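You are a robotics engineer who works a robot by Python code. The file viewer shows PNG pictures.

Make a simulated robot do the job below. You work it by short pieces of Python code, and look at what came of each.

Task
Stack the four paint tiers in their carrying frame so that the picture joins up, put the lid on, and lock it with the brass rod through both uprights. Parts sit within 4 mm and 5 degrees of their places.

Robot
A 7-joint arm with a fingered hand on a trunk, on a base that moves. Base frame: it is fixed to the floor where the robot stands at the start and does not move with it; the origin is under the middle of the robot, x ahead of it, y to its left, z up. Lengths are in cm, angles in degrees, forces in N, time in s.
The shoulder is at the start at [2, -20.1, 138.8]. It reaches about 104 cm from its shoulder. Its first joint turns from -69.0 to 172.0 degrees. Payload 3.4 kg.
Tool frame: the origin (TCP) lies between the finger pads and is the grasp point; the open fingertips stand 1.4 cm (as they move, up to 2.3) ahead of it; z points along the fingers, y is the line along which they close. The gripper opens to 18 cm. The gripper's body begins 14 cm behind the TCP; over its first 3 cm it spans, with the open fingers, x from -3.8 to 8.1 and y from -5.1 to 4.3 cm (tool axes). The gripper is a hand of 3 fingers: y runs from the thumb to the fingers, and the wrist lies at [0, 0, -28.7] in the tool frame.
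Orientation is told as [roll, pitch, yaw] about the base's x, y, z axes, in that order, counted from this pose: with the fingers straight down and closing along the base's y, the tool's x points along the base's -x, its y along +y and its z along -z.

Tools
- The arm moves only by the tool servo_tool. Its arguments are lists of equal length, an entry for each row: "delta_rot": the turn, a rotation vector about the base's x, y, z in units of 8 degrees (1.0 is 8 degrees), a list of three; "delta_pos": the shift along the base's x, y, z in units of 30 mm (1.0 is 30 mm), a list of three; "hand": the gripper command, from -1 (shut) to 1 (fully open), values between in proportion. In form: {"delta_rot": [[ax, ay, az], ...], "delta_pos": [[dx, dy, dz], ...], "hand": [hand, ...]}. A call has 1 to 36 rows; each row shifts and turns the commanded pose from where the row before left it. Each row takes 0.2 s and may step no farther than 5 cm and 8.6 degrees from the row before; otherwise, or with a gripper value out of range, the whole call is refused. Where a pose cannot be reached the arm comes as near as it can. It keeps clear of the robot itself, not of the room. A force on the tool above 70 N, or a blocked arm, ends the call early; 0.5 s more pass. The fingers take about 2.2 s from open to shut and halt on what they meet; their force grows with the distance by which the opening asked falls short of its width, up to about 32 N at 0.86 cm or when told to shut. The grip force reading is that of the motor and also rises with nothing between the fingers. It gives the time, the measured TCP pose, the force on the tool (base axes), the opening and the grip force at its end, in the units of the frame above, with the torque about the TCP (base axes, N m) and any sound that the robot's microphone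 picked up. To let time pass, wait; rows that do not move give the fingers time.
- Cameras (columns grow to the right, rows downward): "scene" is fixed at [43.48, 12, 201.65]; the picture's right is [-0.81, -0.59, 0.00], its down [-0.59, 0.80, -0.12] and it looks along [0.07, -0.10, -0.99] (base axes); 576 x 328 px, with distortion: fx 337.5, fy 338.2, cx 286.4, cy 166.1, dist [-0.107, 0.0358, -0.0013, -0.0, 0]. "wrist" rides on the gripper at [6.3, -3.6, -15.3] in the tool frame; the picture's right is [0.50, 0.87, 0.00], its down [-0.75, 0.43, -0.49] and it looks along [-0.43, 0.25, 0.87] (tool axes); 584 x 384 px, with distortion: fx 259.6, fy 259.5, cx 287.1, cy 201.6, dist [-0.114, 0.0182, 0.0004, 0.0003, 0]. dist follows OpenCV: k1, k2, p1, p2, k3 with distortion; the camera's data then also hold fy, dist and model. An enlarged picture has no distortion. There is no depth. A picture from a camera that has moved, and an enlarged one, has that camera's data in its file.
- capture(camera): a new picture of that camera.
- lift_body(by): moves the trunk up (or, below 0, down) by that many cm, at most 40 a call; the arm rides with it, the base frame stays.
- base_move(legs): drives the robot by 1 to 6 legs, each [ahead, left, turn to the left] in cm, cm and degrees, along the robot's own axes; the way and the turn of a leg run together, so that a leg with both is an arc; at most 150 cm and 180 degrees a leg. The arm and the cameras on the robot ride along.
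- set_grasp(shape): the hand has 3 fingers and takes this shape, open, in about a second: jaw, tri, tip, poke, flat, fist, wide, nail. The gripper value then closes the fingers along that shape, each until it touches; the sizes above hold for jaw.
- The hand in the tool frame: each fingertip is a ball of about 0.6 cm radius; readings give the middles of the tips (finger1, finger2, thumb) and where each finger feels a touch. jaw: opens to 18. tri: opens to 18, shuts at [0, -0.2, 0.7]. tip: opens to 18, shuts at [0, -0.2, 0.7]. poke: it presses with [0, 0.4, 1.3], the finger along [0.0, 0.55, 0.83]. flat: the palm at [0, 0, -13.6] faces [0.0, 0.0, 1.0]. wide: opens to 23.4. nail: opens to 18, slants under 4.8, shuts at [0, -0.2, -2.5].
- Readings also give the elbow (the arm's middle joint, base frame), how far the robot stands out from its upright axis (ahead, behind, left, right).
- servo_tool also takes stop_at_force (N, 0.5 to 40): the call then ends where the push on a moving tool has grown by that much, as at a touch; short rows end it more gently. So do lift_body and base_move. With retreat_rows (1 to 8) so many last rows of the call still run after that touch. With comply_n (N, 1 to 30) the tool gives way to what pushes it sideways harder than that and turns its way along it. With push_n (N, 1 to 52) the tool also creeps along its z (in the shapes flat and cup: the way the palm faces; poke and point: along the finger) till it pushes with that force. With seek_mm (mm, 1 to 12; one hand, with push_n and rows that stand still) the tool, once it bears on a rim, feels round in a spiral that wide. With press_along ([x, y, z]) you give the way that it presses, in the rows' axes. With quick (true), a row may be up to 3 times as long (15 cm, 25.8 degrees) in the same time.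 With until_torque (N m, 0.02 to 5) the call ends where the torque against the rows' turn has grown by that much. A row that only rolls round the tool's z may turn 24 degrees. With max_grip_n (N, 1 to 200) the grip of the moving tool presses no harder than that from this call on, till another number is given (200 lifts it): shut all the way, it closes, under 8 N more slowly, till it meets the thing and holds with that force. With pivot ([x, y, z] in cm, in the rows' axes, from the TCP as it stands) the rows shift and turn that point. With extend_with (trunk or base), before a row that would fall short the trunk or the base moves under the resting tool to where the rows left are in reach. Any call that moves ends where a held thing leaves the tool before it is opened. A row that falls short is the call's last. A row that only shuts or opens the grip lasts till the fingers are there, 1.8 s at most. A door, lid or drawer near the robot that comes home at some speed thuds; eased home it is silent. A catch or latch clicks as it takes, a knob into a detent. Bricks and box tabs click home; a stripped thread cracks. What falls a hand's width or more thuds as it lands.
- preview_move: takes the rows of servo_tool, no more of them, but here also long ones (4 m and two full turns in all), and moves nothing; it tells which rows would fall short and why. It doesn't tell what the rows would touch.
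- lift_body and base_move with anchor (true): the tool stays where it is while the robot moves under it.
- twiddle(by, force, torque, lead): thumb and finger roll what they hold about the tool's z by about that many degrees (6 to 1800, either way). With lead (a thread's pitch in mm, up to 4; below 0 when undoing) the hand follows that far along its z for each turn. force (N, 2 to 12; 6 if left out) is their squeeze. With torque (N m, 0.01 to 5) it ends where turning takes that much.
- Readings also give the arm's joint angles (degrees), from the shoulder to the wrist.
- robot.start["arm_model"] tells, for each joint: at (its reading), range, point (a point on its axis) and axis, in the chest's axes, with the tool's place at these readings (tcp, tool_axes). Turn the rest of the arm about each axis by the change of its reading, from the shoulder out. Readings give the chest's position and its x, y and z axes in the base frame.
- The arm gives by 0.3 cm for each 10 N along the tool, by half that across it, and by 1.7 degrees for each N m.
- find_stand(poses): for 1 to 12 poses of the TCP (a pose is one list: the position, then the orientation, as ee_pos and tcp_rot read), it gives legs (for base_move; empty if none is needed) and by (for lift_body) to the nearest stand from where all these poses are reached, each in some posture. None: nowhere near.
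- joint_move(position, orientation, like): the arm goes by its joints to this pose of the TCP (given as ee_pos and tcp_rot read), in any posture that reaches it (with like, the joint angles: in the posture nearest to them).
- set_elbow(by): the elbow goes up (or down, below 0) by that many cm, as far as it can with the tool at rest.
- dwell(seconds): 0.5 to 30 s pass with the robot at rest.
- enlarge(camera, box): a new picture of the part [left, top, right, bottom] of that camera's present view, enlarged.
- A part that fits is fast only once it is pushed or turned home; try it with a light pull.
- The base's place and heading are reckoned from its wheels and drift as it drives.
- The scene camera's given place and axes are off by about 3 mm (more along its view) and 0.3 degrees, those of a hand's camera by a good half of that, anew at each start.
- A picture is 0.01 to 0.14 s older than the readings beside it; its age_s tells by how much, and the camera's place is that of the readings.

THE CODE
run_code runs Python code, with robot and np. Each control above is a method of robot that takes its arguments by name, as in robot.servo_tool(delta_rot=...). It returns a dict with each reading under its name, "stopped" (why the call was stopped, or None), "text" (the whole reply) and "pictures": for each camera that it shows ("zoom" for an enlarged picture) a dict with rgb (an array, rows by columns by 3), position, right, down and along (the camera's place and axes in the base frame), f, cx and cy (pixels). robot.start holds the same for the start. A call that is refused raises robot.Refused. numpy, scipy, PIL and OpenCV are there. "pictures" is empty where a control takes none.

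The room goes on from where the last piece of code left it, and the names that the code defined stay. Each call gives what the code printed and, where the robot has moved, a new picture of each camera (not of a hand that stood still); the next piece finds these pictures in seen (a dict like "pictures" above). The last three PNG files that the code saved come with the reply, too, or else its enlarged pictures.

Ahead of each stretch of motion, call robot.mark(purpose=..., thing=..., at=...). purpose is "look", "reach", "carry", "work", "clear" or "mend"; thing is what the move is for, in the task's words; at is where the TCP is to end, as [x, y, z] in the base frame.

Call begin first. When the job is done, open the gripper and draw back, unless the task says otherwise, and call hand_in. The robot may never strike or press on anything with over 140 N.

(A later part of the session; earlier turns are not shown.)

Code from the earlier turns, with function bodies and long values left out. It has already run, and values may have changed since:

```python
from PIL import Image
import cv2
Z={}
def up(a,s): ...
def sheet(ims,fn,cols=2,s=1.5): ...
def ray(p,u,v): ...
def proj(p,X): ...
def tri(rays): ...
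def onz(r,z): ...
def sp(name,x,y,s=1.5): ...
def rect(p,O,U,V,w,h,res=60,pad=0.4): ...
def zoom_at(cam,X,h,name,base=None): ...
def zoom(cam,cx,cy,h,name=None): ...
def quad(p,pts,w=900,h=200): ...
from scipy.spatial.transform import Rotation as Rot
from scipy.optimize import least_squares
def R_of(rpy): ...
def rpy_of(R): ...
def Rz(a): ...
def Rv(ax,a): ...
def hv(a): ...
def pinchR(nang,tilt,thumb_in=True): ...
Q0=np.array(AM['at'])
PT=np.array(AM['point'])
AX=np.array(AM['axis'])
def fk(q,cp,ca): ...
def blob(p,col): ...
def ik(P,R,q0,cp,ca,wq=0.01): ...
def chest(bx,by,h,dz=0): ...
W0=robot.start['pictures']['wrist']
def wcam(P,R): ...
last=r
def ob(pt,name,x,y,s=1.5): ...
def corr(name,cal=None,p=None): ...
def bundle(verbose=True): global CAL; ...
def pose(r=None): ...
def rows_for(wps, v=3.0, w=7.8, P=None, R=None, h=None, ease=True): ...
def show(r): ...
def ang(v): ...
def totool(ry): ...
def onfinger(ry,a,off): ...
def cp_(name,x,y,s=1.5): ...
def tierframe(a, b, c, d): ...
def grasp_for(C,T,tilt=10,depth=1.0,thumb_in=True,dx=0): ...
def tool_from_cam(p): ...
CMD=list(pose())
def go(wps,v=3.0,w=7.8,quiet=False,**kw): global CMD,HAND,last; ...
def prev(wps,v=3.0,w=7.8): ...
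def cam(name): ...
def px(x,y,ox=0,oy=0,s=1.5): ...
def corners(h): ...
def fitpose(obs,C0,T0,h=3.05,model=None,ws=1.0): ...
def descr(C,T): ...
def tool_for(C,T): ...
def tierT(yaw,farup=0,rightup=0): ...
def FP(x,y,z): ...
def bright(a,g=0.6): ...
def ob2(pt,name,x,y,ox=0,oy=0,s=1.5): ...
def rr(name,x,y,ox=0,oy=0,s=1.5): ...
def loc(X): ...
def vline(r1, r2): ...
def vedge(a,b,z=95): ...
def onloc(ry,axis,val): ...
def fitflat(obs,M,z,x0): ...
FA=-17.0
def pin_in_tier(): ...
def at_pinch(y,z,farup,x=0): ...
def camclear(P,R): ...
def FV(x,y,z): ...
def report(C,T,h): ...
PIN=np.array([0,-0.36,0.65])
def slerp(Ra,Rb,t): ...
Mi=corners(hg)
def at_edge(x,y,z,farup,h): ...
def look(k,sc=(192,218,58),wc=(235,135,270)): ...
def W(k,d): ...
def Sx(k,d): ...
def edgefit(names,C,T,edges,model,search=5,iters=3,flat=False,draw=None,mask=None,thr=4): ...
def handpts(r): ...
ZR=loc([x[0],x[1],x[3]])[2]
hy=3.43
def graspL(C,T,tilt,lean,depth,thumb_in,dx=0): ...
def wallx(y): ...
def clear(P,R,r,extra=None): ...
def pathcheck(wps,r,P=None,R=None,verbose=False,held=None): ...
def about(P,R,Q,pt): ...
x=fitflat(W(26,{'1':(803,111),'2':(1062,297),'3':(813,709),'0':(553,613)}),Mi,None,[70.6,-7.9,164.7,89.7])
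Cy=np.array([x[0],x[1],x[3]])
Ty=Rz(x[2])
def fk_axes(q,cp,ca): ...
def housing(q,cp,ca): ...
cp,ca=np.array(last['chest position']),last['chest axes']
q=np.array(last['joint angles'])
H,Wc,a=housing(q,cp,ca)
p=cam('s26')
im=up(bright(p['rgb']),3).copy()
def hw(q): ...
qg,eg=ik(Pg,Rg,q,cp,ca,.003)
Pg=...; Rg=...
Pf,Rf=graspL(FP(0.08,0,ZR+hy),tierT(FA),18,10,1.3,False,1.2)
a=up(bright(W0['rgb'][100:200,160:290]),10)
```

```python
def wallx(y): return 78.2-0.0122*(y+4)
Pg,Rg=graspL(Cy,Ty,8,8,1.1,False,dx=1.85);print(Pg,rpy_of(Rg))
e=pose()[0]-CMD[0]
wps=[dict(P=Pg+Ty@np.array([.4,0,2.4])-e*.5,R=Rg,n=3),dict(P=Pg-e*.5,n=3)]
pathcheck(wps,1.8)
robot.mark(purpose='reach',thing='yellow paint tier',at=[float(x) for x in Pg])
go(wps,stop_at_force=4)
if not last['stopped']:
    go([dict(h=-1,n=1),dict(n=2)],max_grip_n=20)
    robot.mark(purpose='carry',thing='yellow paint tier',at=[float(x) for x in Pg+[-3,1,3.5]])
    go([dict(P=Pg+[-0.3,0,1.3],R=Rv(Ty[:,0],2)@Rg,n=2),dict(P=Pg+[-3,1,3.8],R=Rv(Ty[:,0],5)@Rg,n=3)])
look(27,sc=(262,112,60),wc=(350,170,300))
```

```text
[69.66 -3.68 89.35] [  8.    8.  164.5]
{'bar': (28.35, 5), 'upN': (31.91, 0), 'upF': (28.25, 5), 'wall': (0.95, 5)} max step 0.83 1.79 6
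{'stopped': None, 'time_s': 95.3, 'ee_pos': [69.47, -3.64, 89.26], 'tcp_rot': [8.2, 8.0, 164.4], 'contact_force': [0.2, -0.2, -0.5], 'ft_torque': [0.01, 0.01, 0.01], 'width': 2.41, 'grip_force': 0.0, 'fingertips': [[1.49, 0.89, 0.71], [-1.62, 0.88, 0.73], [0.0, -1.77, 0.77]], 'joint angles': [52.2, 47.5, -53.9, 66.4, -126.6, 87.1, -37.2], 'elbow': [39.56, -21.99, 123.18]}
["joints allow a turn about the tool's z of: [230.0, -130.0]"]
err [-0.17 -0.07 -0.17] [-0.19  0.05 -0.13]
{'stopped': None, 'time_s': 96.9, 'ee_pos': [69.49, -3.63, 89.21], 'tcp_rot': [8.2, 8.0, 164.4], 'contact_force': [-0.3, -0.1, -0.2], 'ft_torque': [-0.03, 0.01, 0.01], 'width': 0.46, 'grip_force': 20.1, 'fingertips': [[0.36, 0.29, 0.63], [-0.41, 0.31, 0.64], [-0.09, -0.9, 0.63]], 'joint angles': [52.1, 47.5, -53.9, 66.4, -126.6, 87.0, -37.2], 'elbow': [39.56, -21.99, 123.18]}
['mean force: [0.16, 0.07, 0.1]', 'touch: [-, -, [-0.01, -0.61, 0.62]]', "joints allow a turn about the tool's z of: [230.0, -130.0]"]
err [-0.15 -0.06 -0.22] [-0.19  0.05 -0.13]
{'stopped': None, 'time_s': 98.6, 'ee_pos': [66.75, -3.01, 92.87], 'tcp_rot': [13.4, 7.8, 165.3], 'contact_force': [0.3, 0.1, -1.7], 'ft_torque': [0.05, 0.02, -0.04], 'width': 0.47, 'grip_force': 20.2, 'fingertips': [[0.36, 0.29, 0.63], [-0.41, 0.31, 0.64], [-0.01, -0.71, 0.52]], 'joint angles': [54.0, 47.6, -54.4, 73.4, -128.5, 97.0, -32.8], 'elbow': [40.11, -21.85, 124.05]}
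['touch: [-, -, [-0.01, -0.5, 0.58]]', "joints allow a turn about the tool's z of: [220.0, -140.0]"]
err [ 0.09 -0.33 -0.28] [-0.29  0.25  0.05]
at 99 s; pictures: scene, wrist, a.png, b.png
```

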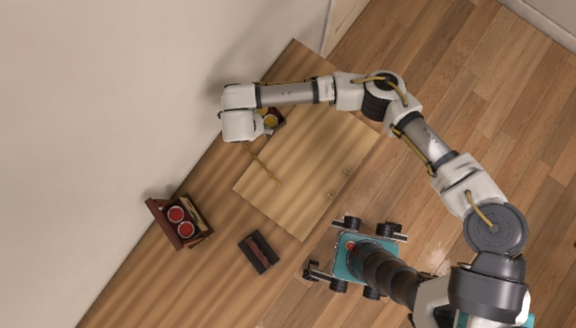

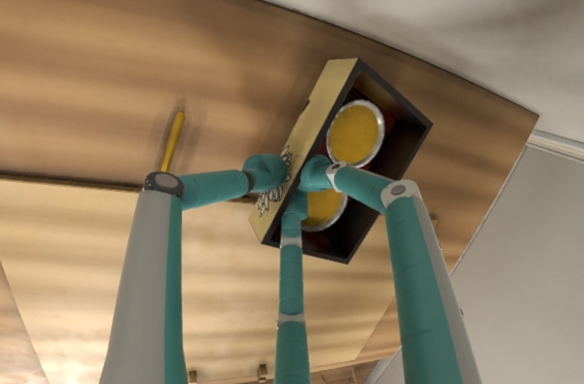

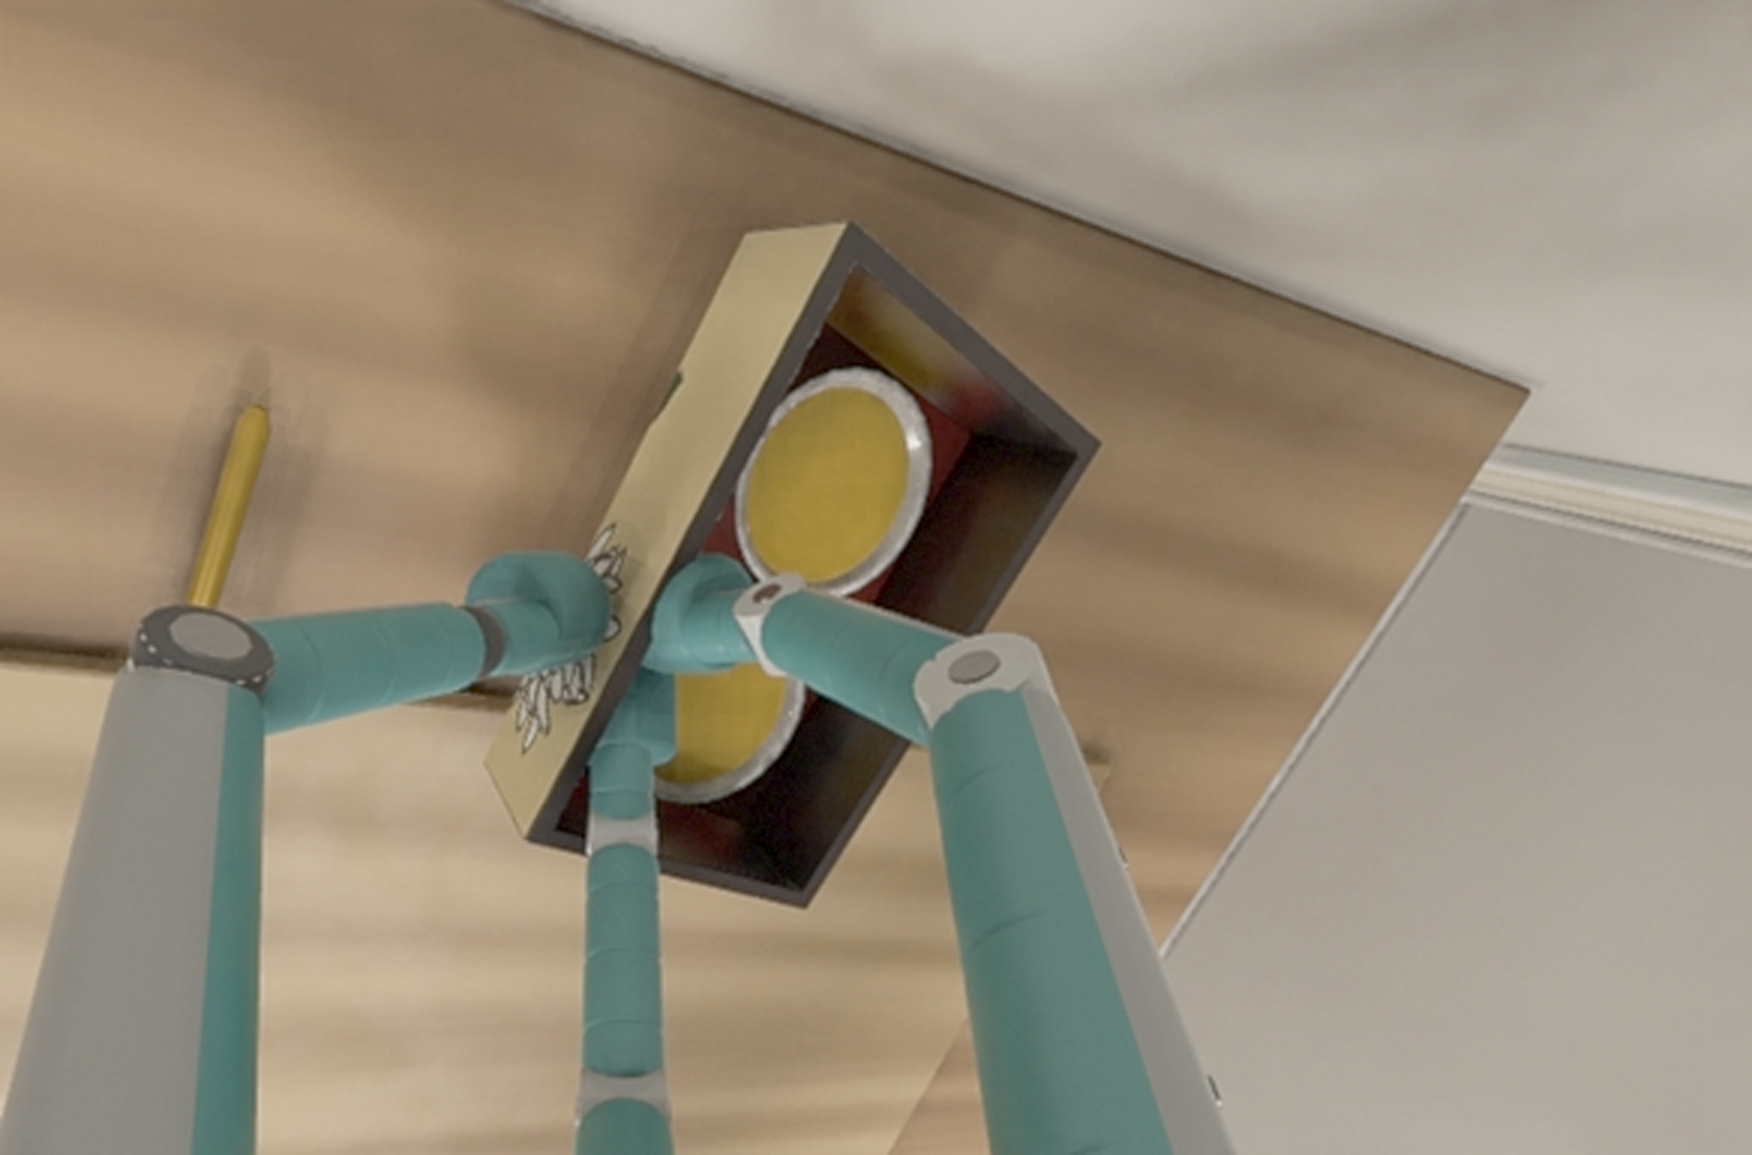

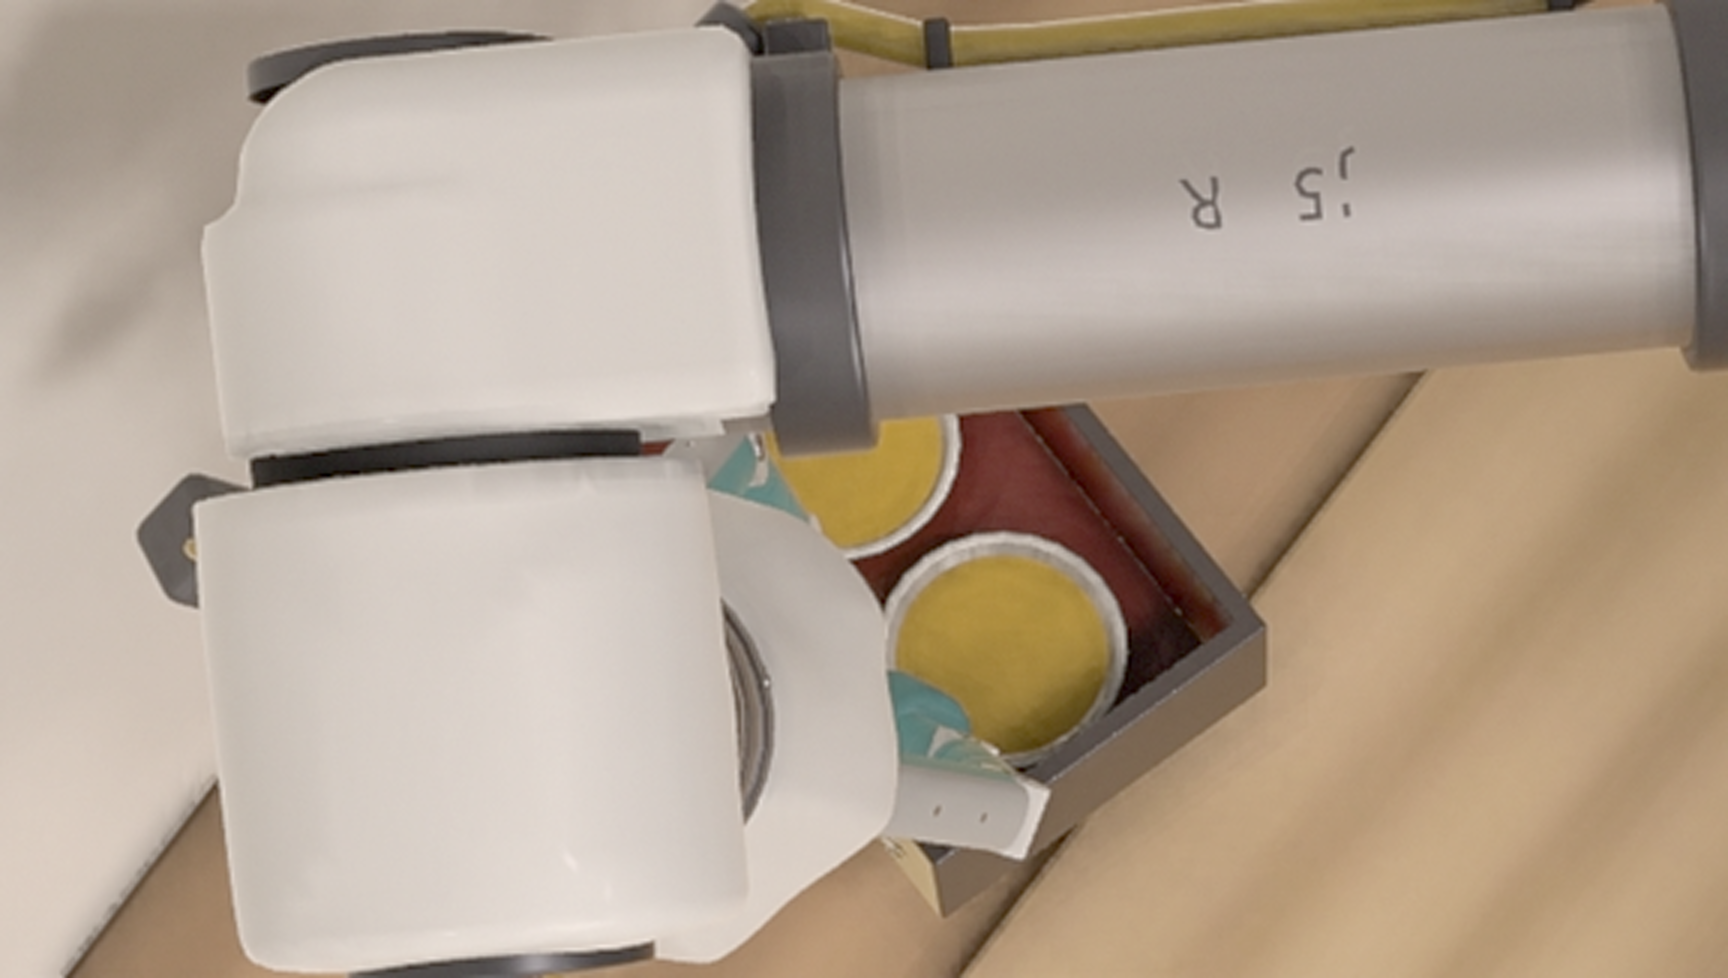

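```python
My=corners(hy)
P,R=pose()
oy_=W(27,{'1':(850,220),'2':(1103,442),'3':(806,910),'0':(527,839),'b1':(745,233),'b0':(484,764)})
C,T=fitpose(oy_,Cy+[-3,1,3.5],Ty,model=My);print(descr(C,T),R.T@(C-P),T.T@(P+R@PIN-C))
C,T=fitpose(oy_+Sx(27,{'3':(1266,625),'b3':(1266,684),'b0':(943,918)}),C,T,model=My,ws=.5);print(descr(C,T),R.T@(C-P),T.T@(P+R@PIN-C))
print('tool -z in tier frame',T.T@-R[:,2],'tool y',T.T@R[:,1]);print([ (C+T@My[k]).round(2) for k in['b0','b1','b2','b3']])
```

```text
fit rms 0.032 max 0.061
C [67.56 -7.3  93.11] yaw 164.9  far-up -3.9  right-up 5.3 [1.88 3.83 0.93] [ 1.7  -4.04 -1.39]
fit rms 0.041 max 0.067
C [67.59 -7.29 93.13] yaw 164.8  far-up -3.9  right-up 5.6 [1.91 3.82 0.91] [ 1.73 -4.03 -1.42]
tool -z in tier frame [ 0.23 -0.29  0.93] tool y [0.05 0.96 0.29]
[array([62.25, -1.25, 90.63]), array([74.66, -4.62, 89.38]), array([ 72.4 , -12.71,  88.81]), array([59.99, -9.34, 90.07])]
at 99 s; pictures: none, as the robot has not moved
```

```python
HELD=(R.T@(C-P),R.T@T)
def armcheck(wps,P=None,R=None,q0=None,every=2):
    if P is None: P,R=CMD
    rows=rows_for(wps,P=P,R=R);P=P.copy();q=np.array(last['joint angles']) if q0 is None else q0;out=[]
    cp,ca=np.array(last['chest position']),last['chest axes']
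    for i,(dp,dr) in enumerate(zip(rows['delta_pos'],rows['delta_rot'])):
        P=P+np.array(dp)*3;R=Rot.from_rotvec(np.radians(np.array(dr)*8)).as_matrix()@R
        if i%every==every-1 or i==len(rows['hand'])-1:
            q,e=ik(P,R,q,cp,ca,.003);H=housing(q,cp,ca)[0];out.append((i,round(float((wallx(H[:,1])-H[:,0]).min()),1),int(q[6]),round(float(e),1)))
    print('housing/q7/err',out,q.round(0));return q
ZB=86.52+0.6+hy
seq=[((62,-7,94),155,3),((55,-7,94.5),128,4),((51,-7,94.5),82,6),((51,-6.5,94.2),36,6),((52,-6,93),-6,6),((52.3,-5.7,91.7),FA,2)]
wps=[]
for i,(c,yw,n) in enumerate(seq):
    k=.5 if i==0 else 0
    Pw,Rw=tool_for(np.array(c,float),tierT(yw,-3.9*k,5.5*k));wps.append(dict(P=Pw,R=Rw,n=n))
hp=[My[k] for k in My]
pathcheck(wps,1.1,held=hp);armcheck(wps);prev(wps)
```

```text
{'bar': (25.59, 6), 'upN': (26.85, 6), 'upF': (26.19, 6), 'wall': (4.95, 0), 'held_wall': (5.09, 0), 'held_z': (88.27, 26)} max step 1.59 7.67 27
housing/q7/err [(1, 7.7, -22, 0.0), (3, 9.1, -10, 0.0), (5, 9.4, 2, 0.0), (7, 8.7, 15, 0.0), (9, 7.2, 26, 0.0), (11, 6.2, 38, 0.0), (13, 5.5, 49, 0.0), (15, 5.4, 61, 0.0), (17, 6.1, 73, 0.0), (19, 7.5, 85, 0.0), (21, 9.5, 97, 0.0), (23, 11.9, 110, 0.0), (25, 14.4, 121, 0.0), (26, 15.6, 126, 0.0)] [  1.  59.  -2.  84. -99.  87. 127.]
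27 rows
every row is in reach
fingertips at the last pose, as now bent (base frame): [[52.6, -9.6, 90.3], [53.2, -9.8, 90.1], [52.5, -10.7, 90.1]]
at 99 s; pictures: scene, wrist
```

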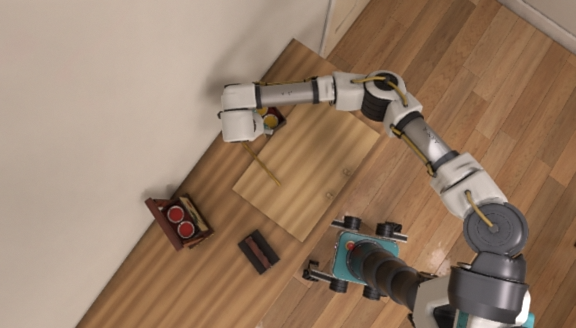

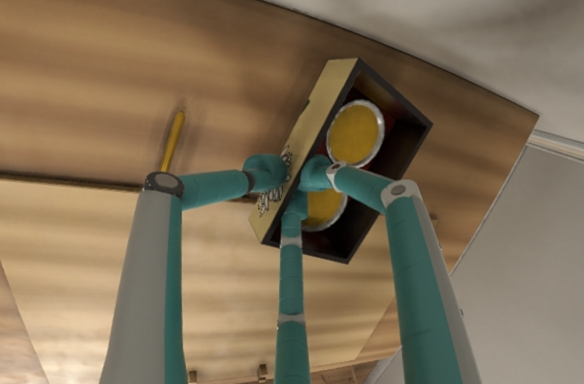

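```python
Pd,Rd=tool_for(np.array([52.3,-5.7,ZB-0.1]),tierT(FA))
robot.mark(purpose='carry',thing='yellow paint tier to the free board, to take it anew in the middle (the wall barred a centred pinch)',at=[float(x) for x in Pd])
go(wps,quiet=True)
go([dict(P=Pd,R=Rd,n=3)],stop_at_force=2.5)
look(28,sc=(295,150,70),wc=(350,170,300))
```

```text
err [-0.06 -0.22 -0.13] [0.2  0.14 0.13]
{'stopped': "stopped in row 3: the force on the tool changed by as much as was asked; the commanded pose now lies on the row's line, as far along as the tool got", 'time_s': 105.9, 'ee_pos': [52.95, -10.23, 90.09], 'tcp_rot': [17.7, 13.6, -15.4], 'contact_force': [-0.4, -0.4, -1.5], 'ft_torque': [-0.01, -0.01, -0.01], 'width': 0.47, 'grip_force': 19.8, 'fingertips': [[0.28, 0.39, 0.68], [-0.34, 0.36, 0.63], [-0.01, -0.71, 0.52]], 'joint angles': [18.4, 76.2, -41.0, 84.8, -78.3, 66.1, 126.2], 'elbow': [28.04, -38.21, 128.83]}
['touch: [-, -, [0.04, -0.51, 0.56]]', "joints allow a turn about the tool's z of: [40.0, -290.0]", "stopped in row 3: the force on the tool changed by as much as was asked; the commanded pose now lies on the row's line, as far along as the tool got"]
err [0. 0. 0.] [0. 0. 0.]
at 106 s; pictures: scene, wrist, a.png, b.png
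```

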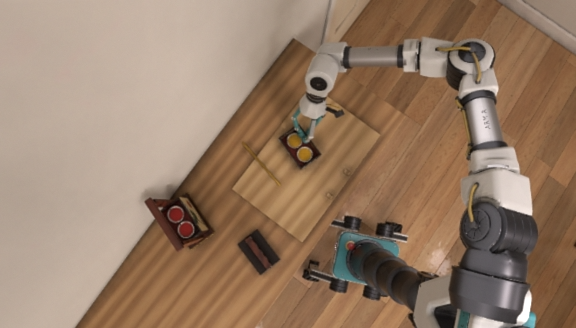

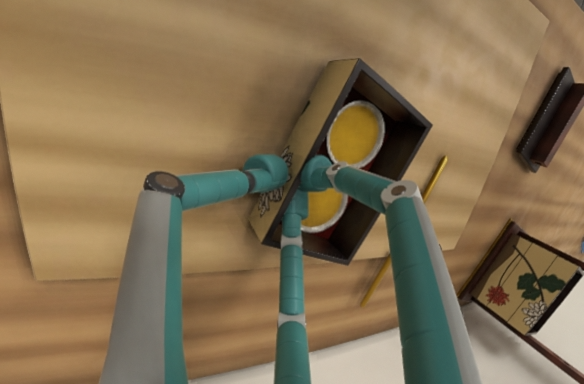

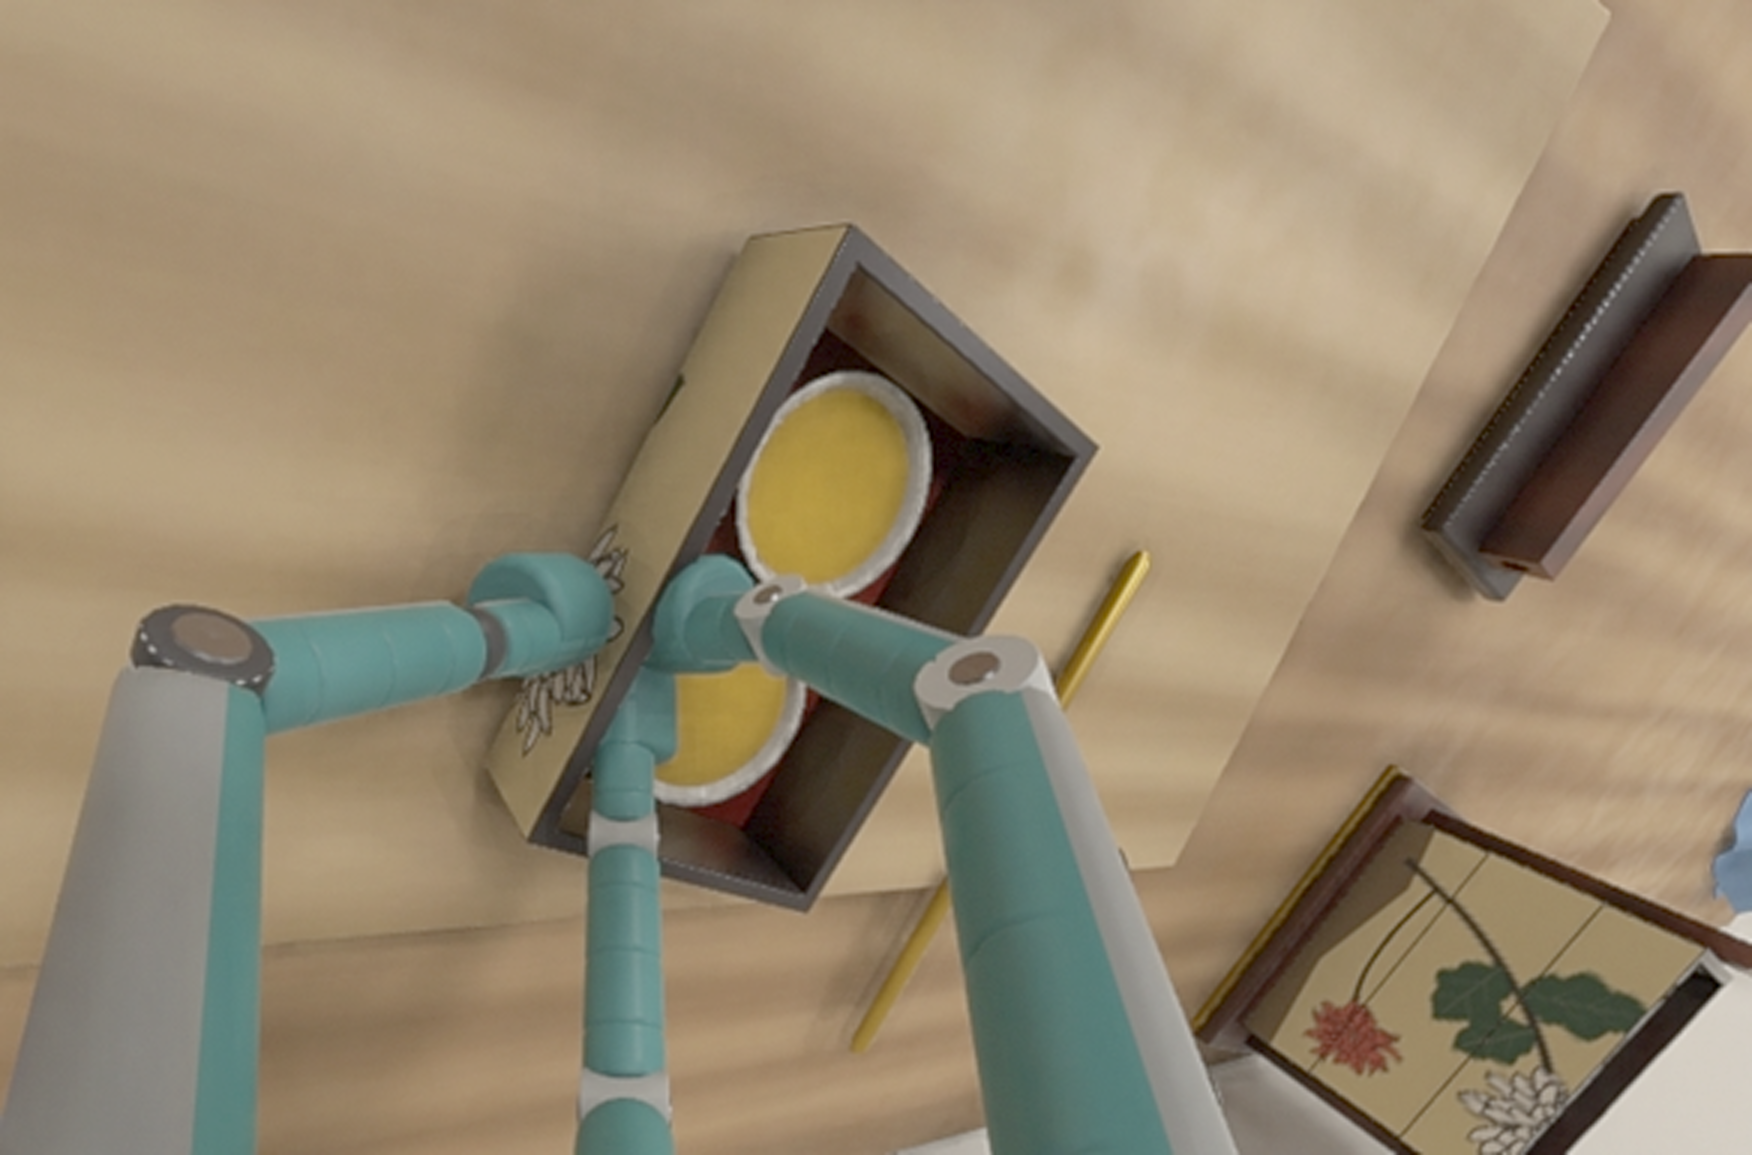

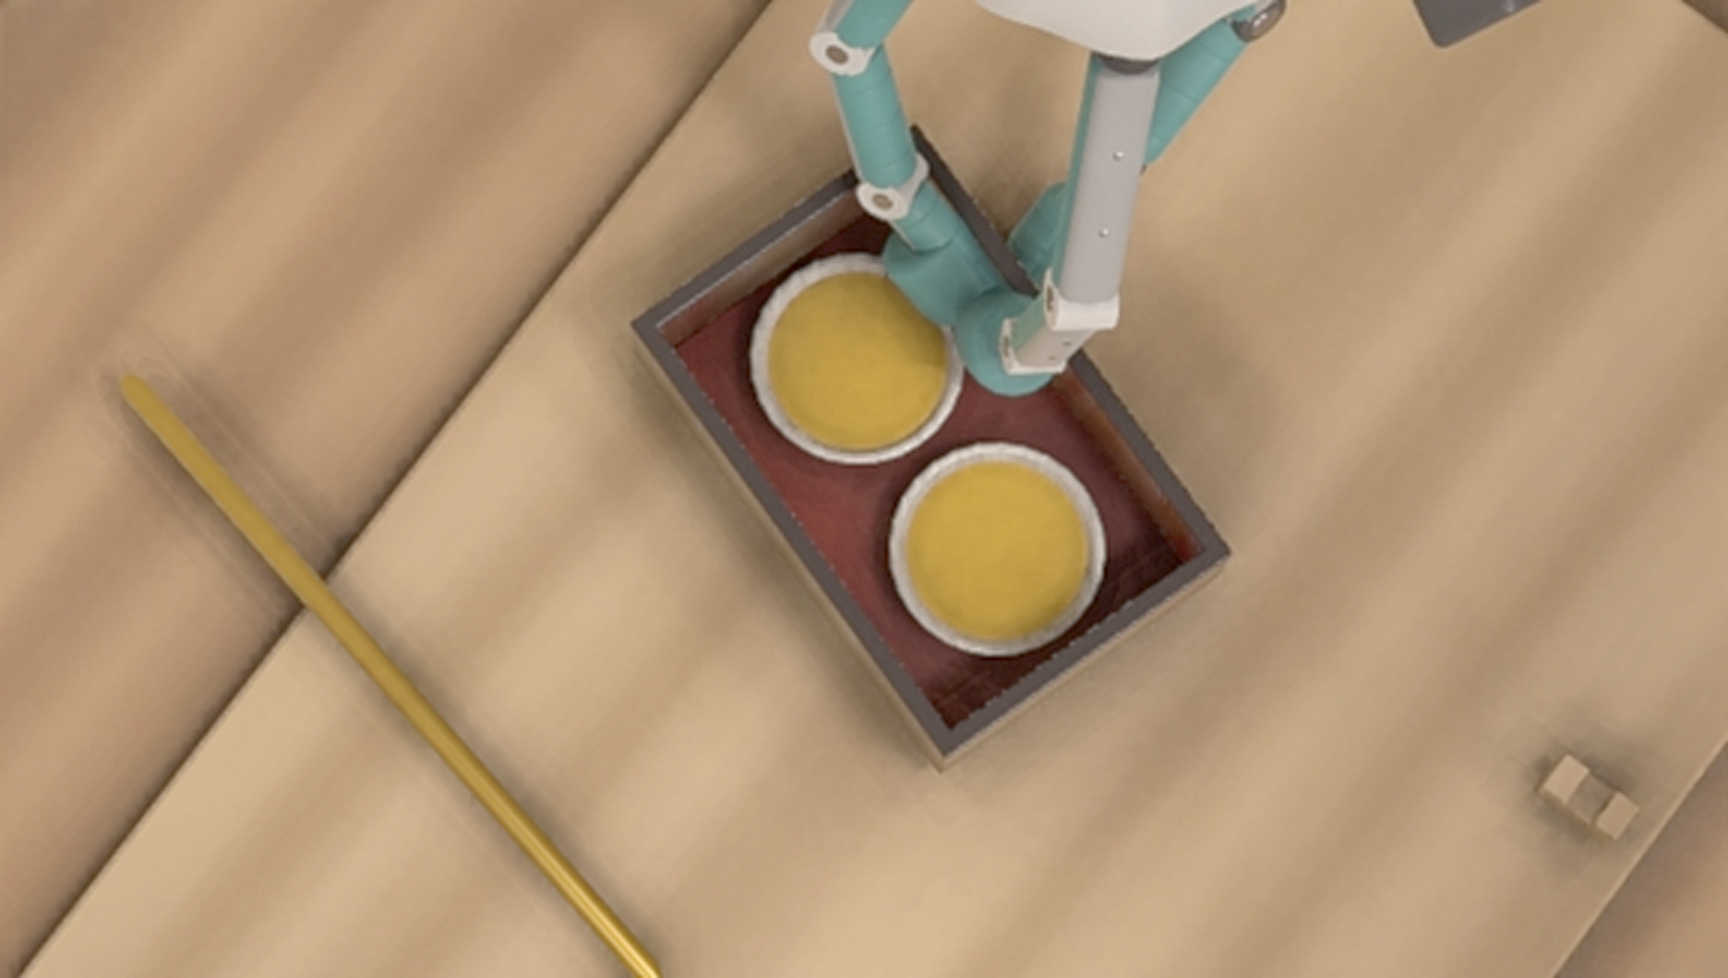

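```python
P,R=pose()
C,T=fitpose(W(28,{'1':(851,223),'2':(1100,447),'3':(806,913),'0':(528,841),'b1':(749,237),'b0':(486,767)}),P+R@HELD[0],R@HELD[1],model=My);print(descr(C,T))
Ty=Rz(ang(T[:,0]));Cy=C.copy();Cy[2]=min(C[2],ZB+0.05)
Pg,Rg=graspL(Cy,Ty,15,0,1.15,False,dx=0);print(Pg,P)
robot.mark(purpose='reach',thing='yellow paint tier (centred pinch)',at=[float(x) for x in Pg])
go([dict(h=-0.76,n=1),dict(P=P*.8+Pg*.2+[0,0,.25],R=slerp(R,Rg,.3),n=1),dict(P=Pg+[0,0,.1],R=Rg,n=4)],quiet=True)
go([dict(h=-1,n=1),dict(n=2)],max_grip_n=20)
robot.mark(purpose='carry',thing='yellow paint tier onto the red one',at=[float(x) for x in FP(0,-4,ZR+2.7)])
go([dict(P=Pg+[0,0,1.3],R=Rv(Ty[:,0],3)@Rg,n=2),dict(P=Pg+[1,2,4.5],R=Rv(Ty[:,0],5)@Rg,n=3)])
look(29,sc=(295,150,70),wc=(350,170,300))
```

```text
fit rms 0.022 max 0.044
C [51.93 -5.72 90.76] yaw -17.1  far-up -0.0  right-up -0.1
[50.81 -9.36 90.17] [ 52.95 -10.23  90.09]
err [-0.16 -0.02  0.15] [-0.24 -0.45 -0.06]
{'stopped': None, 'time_s': 110.5, 'ee_pos': [50.64, -9.4, 90.38], 'tcp_rot': [14.8, -0.2, -17.2], 'contact_force': [-0.3, 0.1, 0.8], 'ft_torque': [-0.01, 0.02, -0.04], 'width': 0.69, 'grip_force': 20.0, 'fingertips': [[0.38, 0.31, 0.65], [-0.29, 0.33, 0.69], [0.01, -0.83, 0.43]], 'joint angles': [14.4, 84.3, -42.5, 103.2, -94.4, 51.5, 145.5], 'elbow': [26.73, -39.98, 133.86]}
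['mean force: [0.06, 0.13, -0.03]', 'touch: [-, -, [-0.01, -0.6, 0.63]]', "joints allow a turn about the tool's z of: [20.0, -310.0]"]
err [-0.17 -0.04  0.11] [-0.25 -0.13 -0.06]
{'stopped': None, 'time_s': 112.0, 'ee_pos': [51.75, -7.55, 94.62], 'tcp_rot': [20.0, -0.2, -17.3], 'contact_force': [0.2, 0.3, -1.8], 'ft_torque': [-0.06, 0.04, 0.03], 'width': 0.73, 'grip_force': 20.0, 'fingertips': [[0.38, 0.31, 0.65], [-0.29, 0.33, 0.69], [0.01, -0.83, 0.43]], 'joint angles': [14.4, 88.1, -40.9, 105.4, -86.9, 48.1, 142.5], 'elbow': [26.2, -40.54, 136.26]}
['touch: [-, -, [0.01, -0.54, 0.62]]', "joints allow a turn about the tool's z of: [30.0, -310.0]"]
err [-0.06 -0.19 -0.05] [-0.06 -0.19 -0.16]
at 112 s; pictures: scene, wrist, a.png, b.png
```

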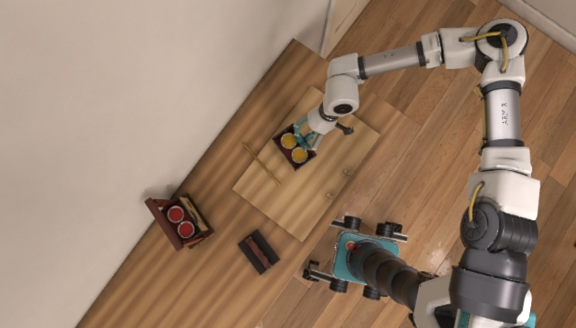

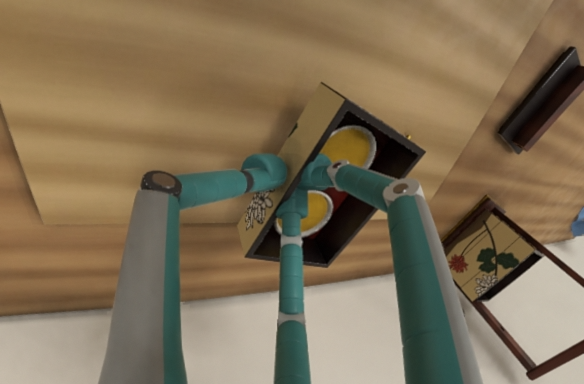

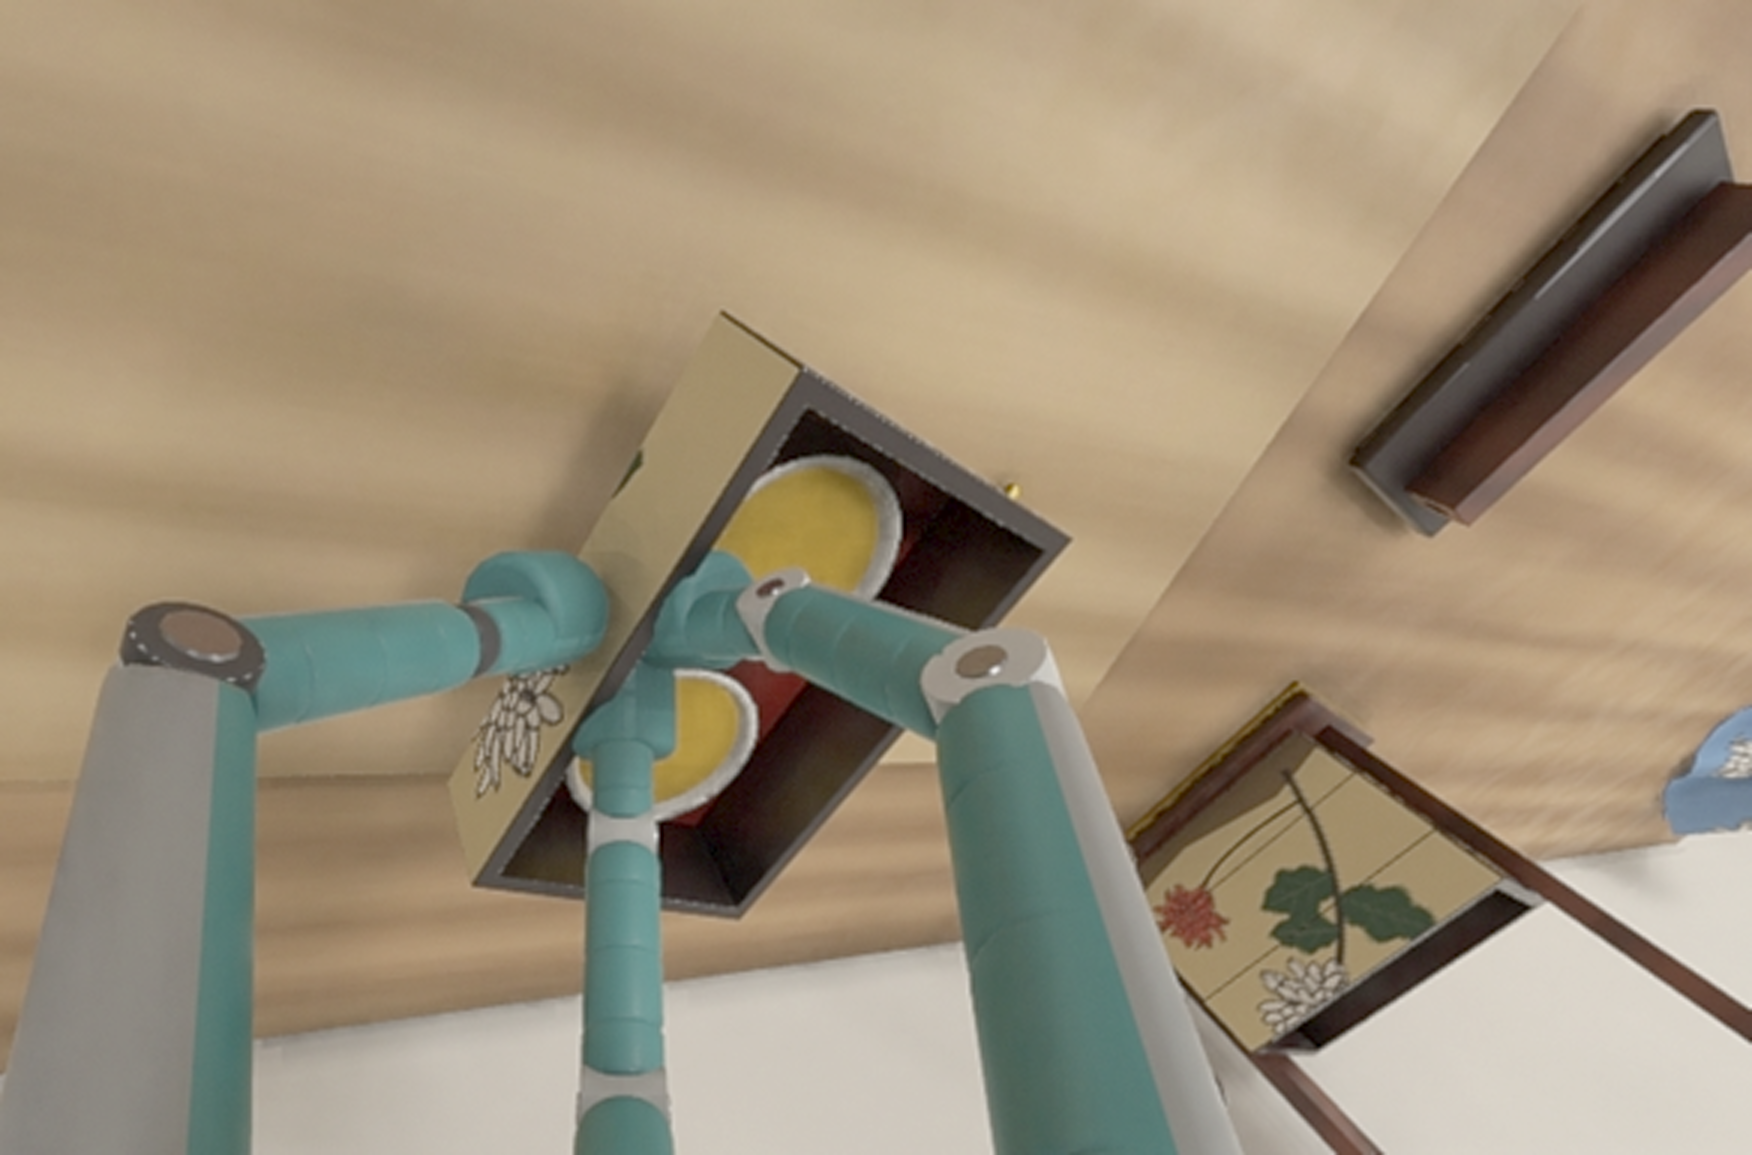

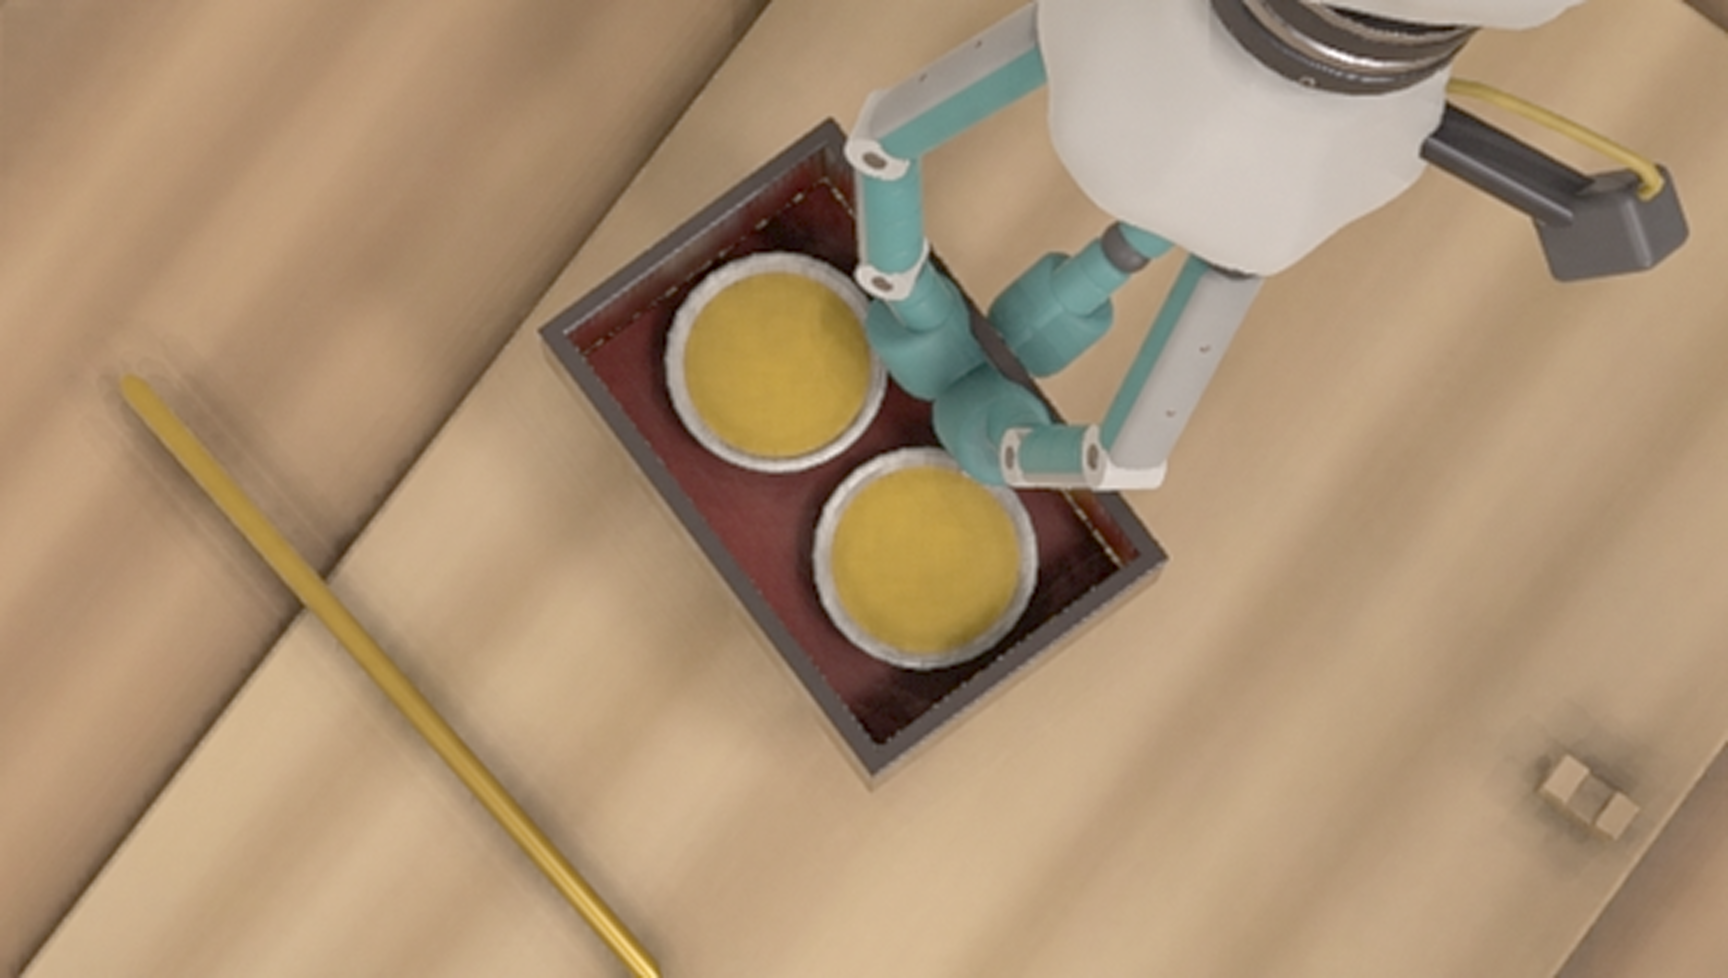

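```python
P,R=pose()
oy_=W(29,{'1':(803,367),'2':(1073,540),'3':(741,919),'0':(471,885),'b1':(723,310),'b0':(447,786)})
C,T=fitpose(oy_,Cy+[1,2,4.5],Ty,model=My);print(descr(C,T),R.T@(C-P),T.T@(P+R@PIN-C))
C2,T2=edgefit(['w29'],C,T,[('1','2'),('2','3'),('3','0'),('b0','b1'),('0','1'),('1','b1'),('0','b0')],My,search=2.5);print(descr(C2,T2),R.T@(C2-P))
C3,T3=fitpose(Sx(29,{'0':(833,117),'3':(539,329),'2':(873,778),'1':(1170,559)}),C,T,model=My);print(descr(C3,T3))
HELD=(R.T@(C2-P),R.T@T2)
FU=2.0
Pf,Rf=at_edge(0.08,-4.24,ZR,FU,hy);print(rpy_of(Rf),clear(Pf+[0,0,1],Rf,1.1))
P1,R1=at_edge(0.08,-10.6,ZR+1.2,FU,hy)
R=CMD[1]
wps=[dict(P=[53.5,-3,98],R=slerp(R,R1,.3),n=3),dict(P=P1+FV(-.8,-11,.5),R=slerp(R,R1,.9),n=8),dict(P=P1+FV(0,-4,.1),R=R1,n=3),dict(P=P1,n=4)]
pathcheck(wps+[dict(P=Pf+[0,0,1])],1.1,held=hp);armcheck(wps+[dict(P=Pf+[0,0,1])]);prev(wps+[dict(P=Pf+[0,0,1])])
```

```text
fit rms 0.029 max 0.052
C [52.95 -3.8  95.08] yaw -16.2  far-up -0.6  right-up -0.3 [-0.03  3.86  0.92] [-0.1  -4.04 -1.23]
edgefit n 212 median 0.01 inliers 0.95
C [52.93 -3.82 95.05] yaw -16.3  far-up -0.4  right-up -0.2 [-0.01  3.83  0.93]
fit rms 0.007 max 0.013
C [52.87 -3.8  95.41] yaw -16.5  far-up -0.4  right-up -1.5
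[ 22.36  -0.32 -17.99] {'bar': 2.35, 'upN': 2.44, 'upF': 2.76, 'wall': 6.88}
{'bar': (2.35, 20), 'upN': (2.44, 20), 'upF': (2.76, 20), 'wall': (6.88, 20), 'held_wall': (3.31, 20), 'held_z': (92.76, 0)} max step 2.63 0.25 21
housing/q7/err [(1, 20.2, 145, 0.0), (3, 18.5, 150, 0.0), (5, 16.5, 154, 0.0), (7, 14.7, 158, 0.0), (9, 13.0, 160, 0.0), (11, 11.2, 161, 0.0), (13, 9.4, 160, 0.0), (15, 8.8, 160, 0.0), (17, 8.2, 160, 0.0), (19, 7.0, 159, 0.0), (20, 6.4, 158, 0.0)] [  60.   26.  -50.   65. -118.   79.  159.]
21 rows
every row is in reach
fingertips at the last pose, as now bent (base frame): [[65.4, 33.7, 100.8], [66.1, 33.5, 100.8], [65.4, 32.5, 100.5]]
at 112 s; pictures: scene, wrist
```

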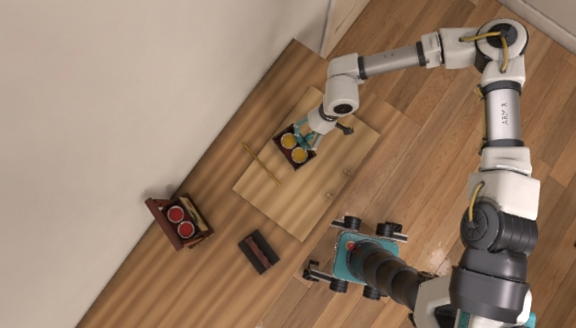

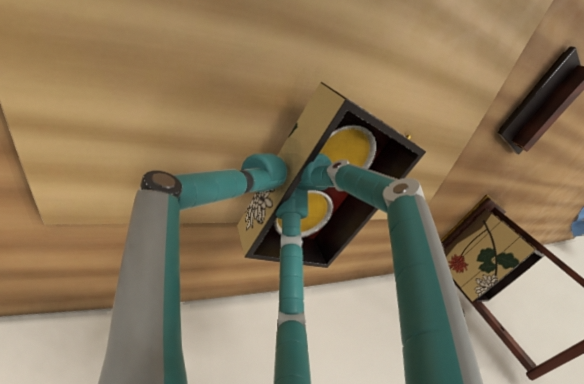

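```python
go(wps)
look(30,sc=(188,220,56),wc=(350,200,280))
```

```text
{'stopped': None, 'time_s': 116.2, 'ee_pos': [63.83, 27.0, 101.55], 'tcp_rot': [22.4, -0.7, -18.2], 'contact_force': [0.3, 0.0, -1.2], 'ft_torque': [-0.04, 0.03, 0.01], 'width': 0.74, 'grip_force': 20.1, 'fingertips': [[0.38, 0.31, 0.65], [-0.29, 0.33, 0.69], [0.01, -0.83, 0.43]], 'joint angles': [54.6, 33.8, -46.1, 78.2, -117.5, 81.5, 161.2], 'elbow': [41.8, -13.18, 121.3]}
['touch: [-, -, [0.0, -0.57, 0.62]]', "joints allow a turn about the tool's z of: [10.0, -330.0]"]
err [-0.02  0.07 -0.04] [-0.08 -0.38 -0.21]
at 116 s; pictures: scene, wrist, a.png, b.png
```

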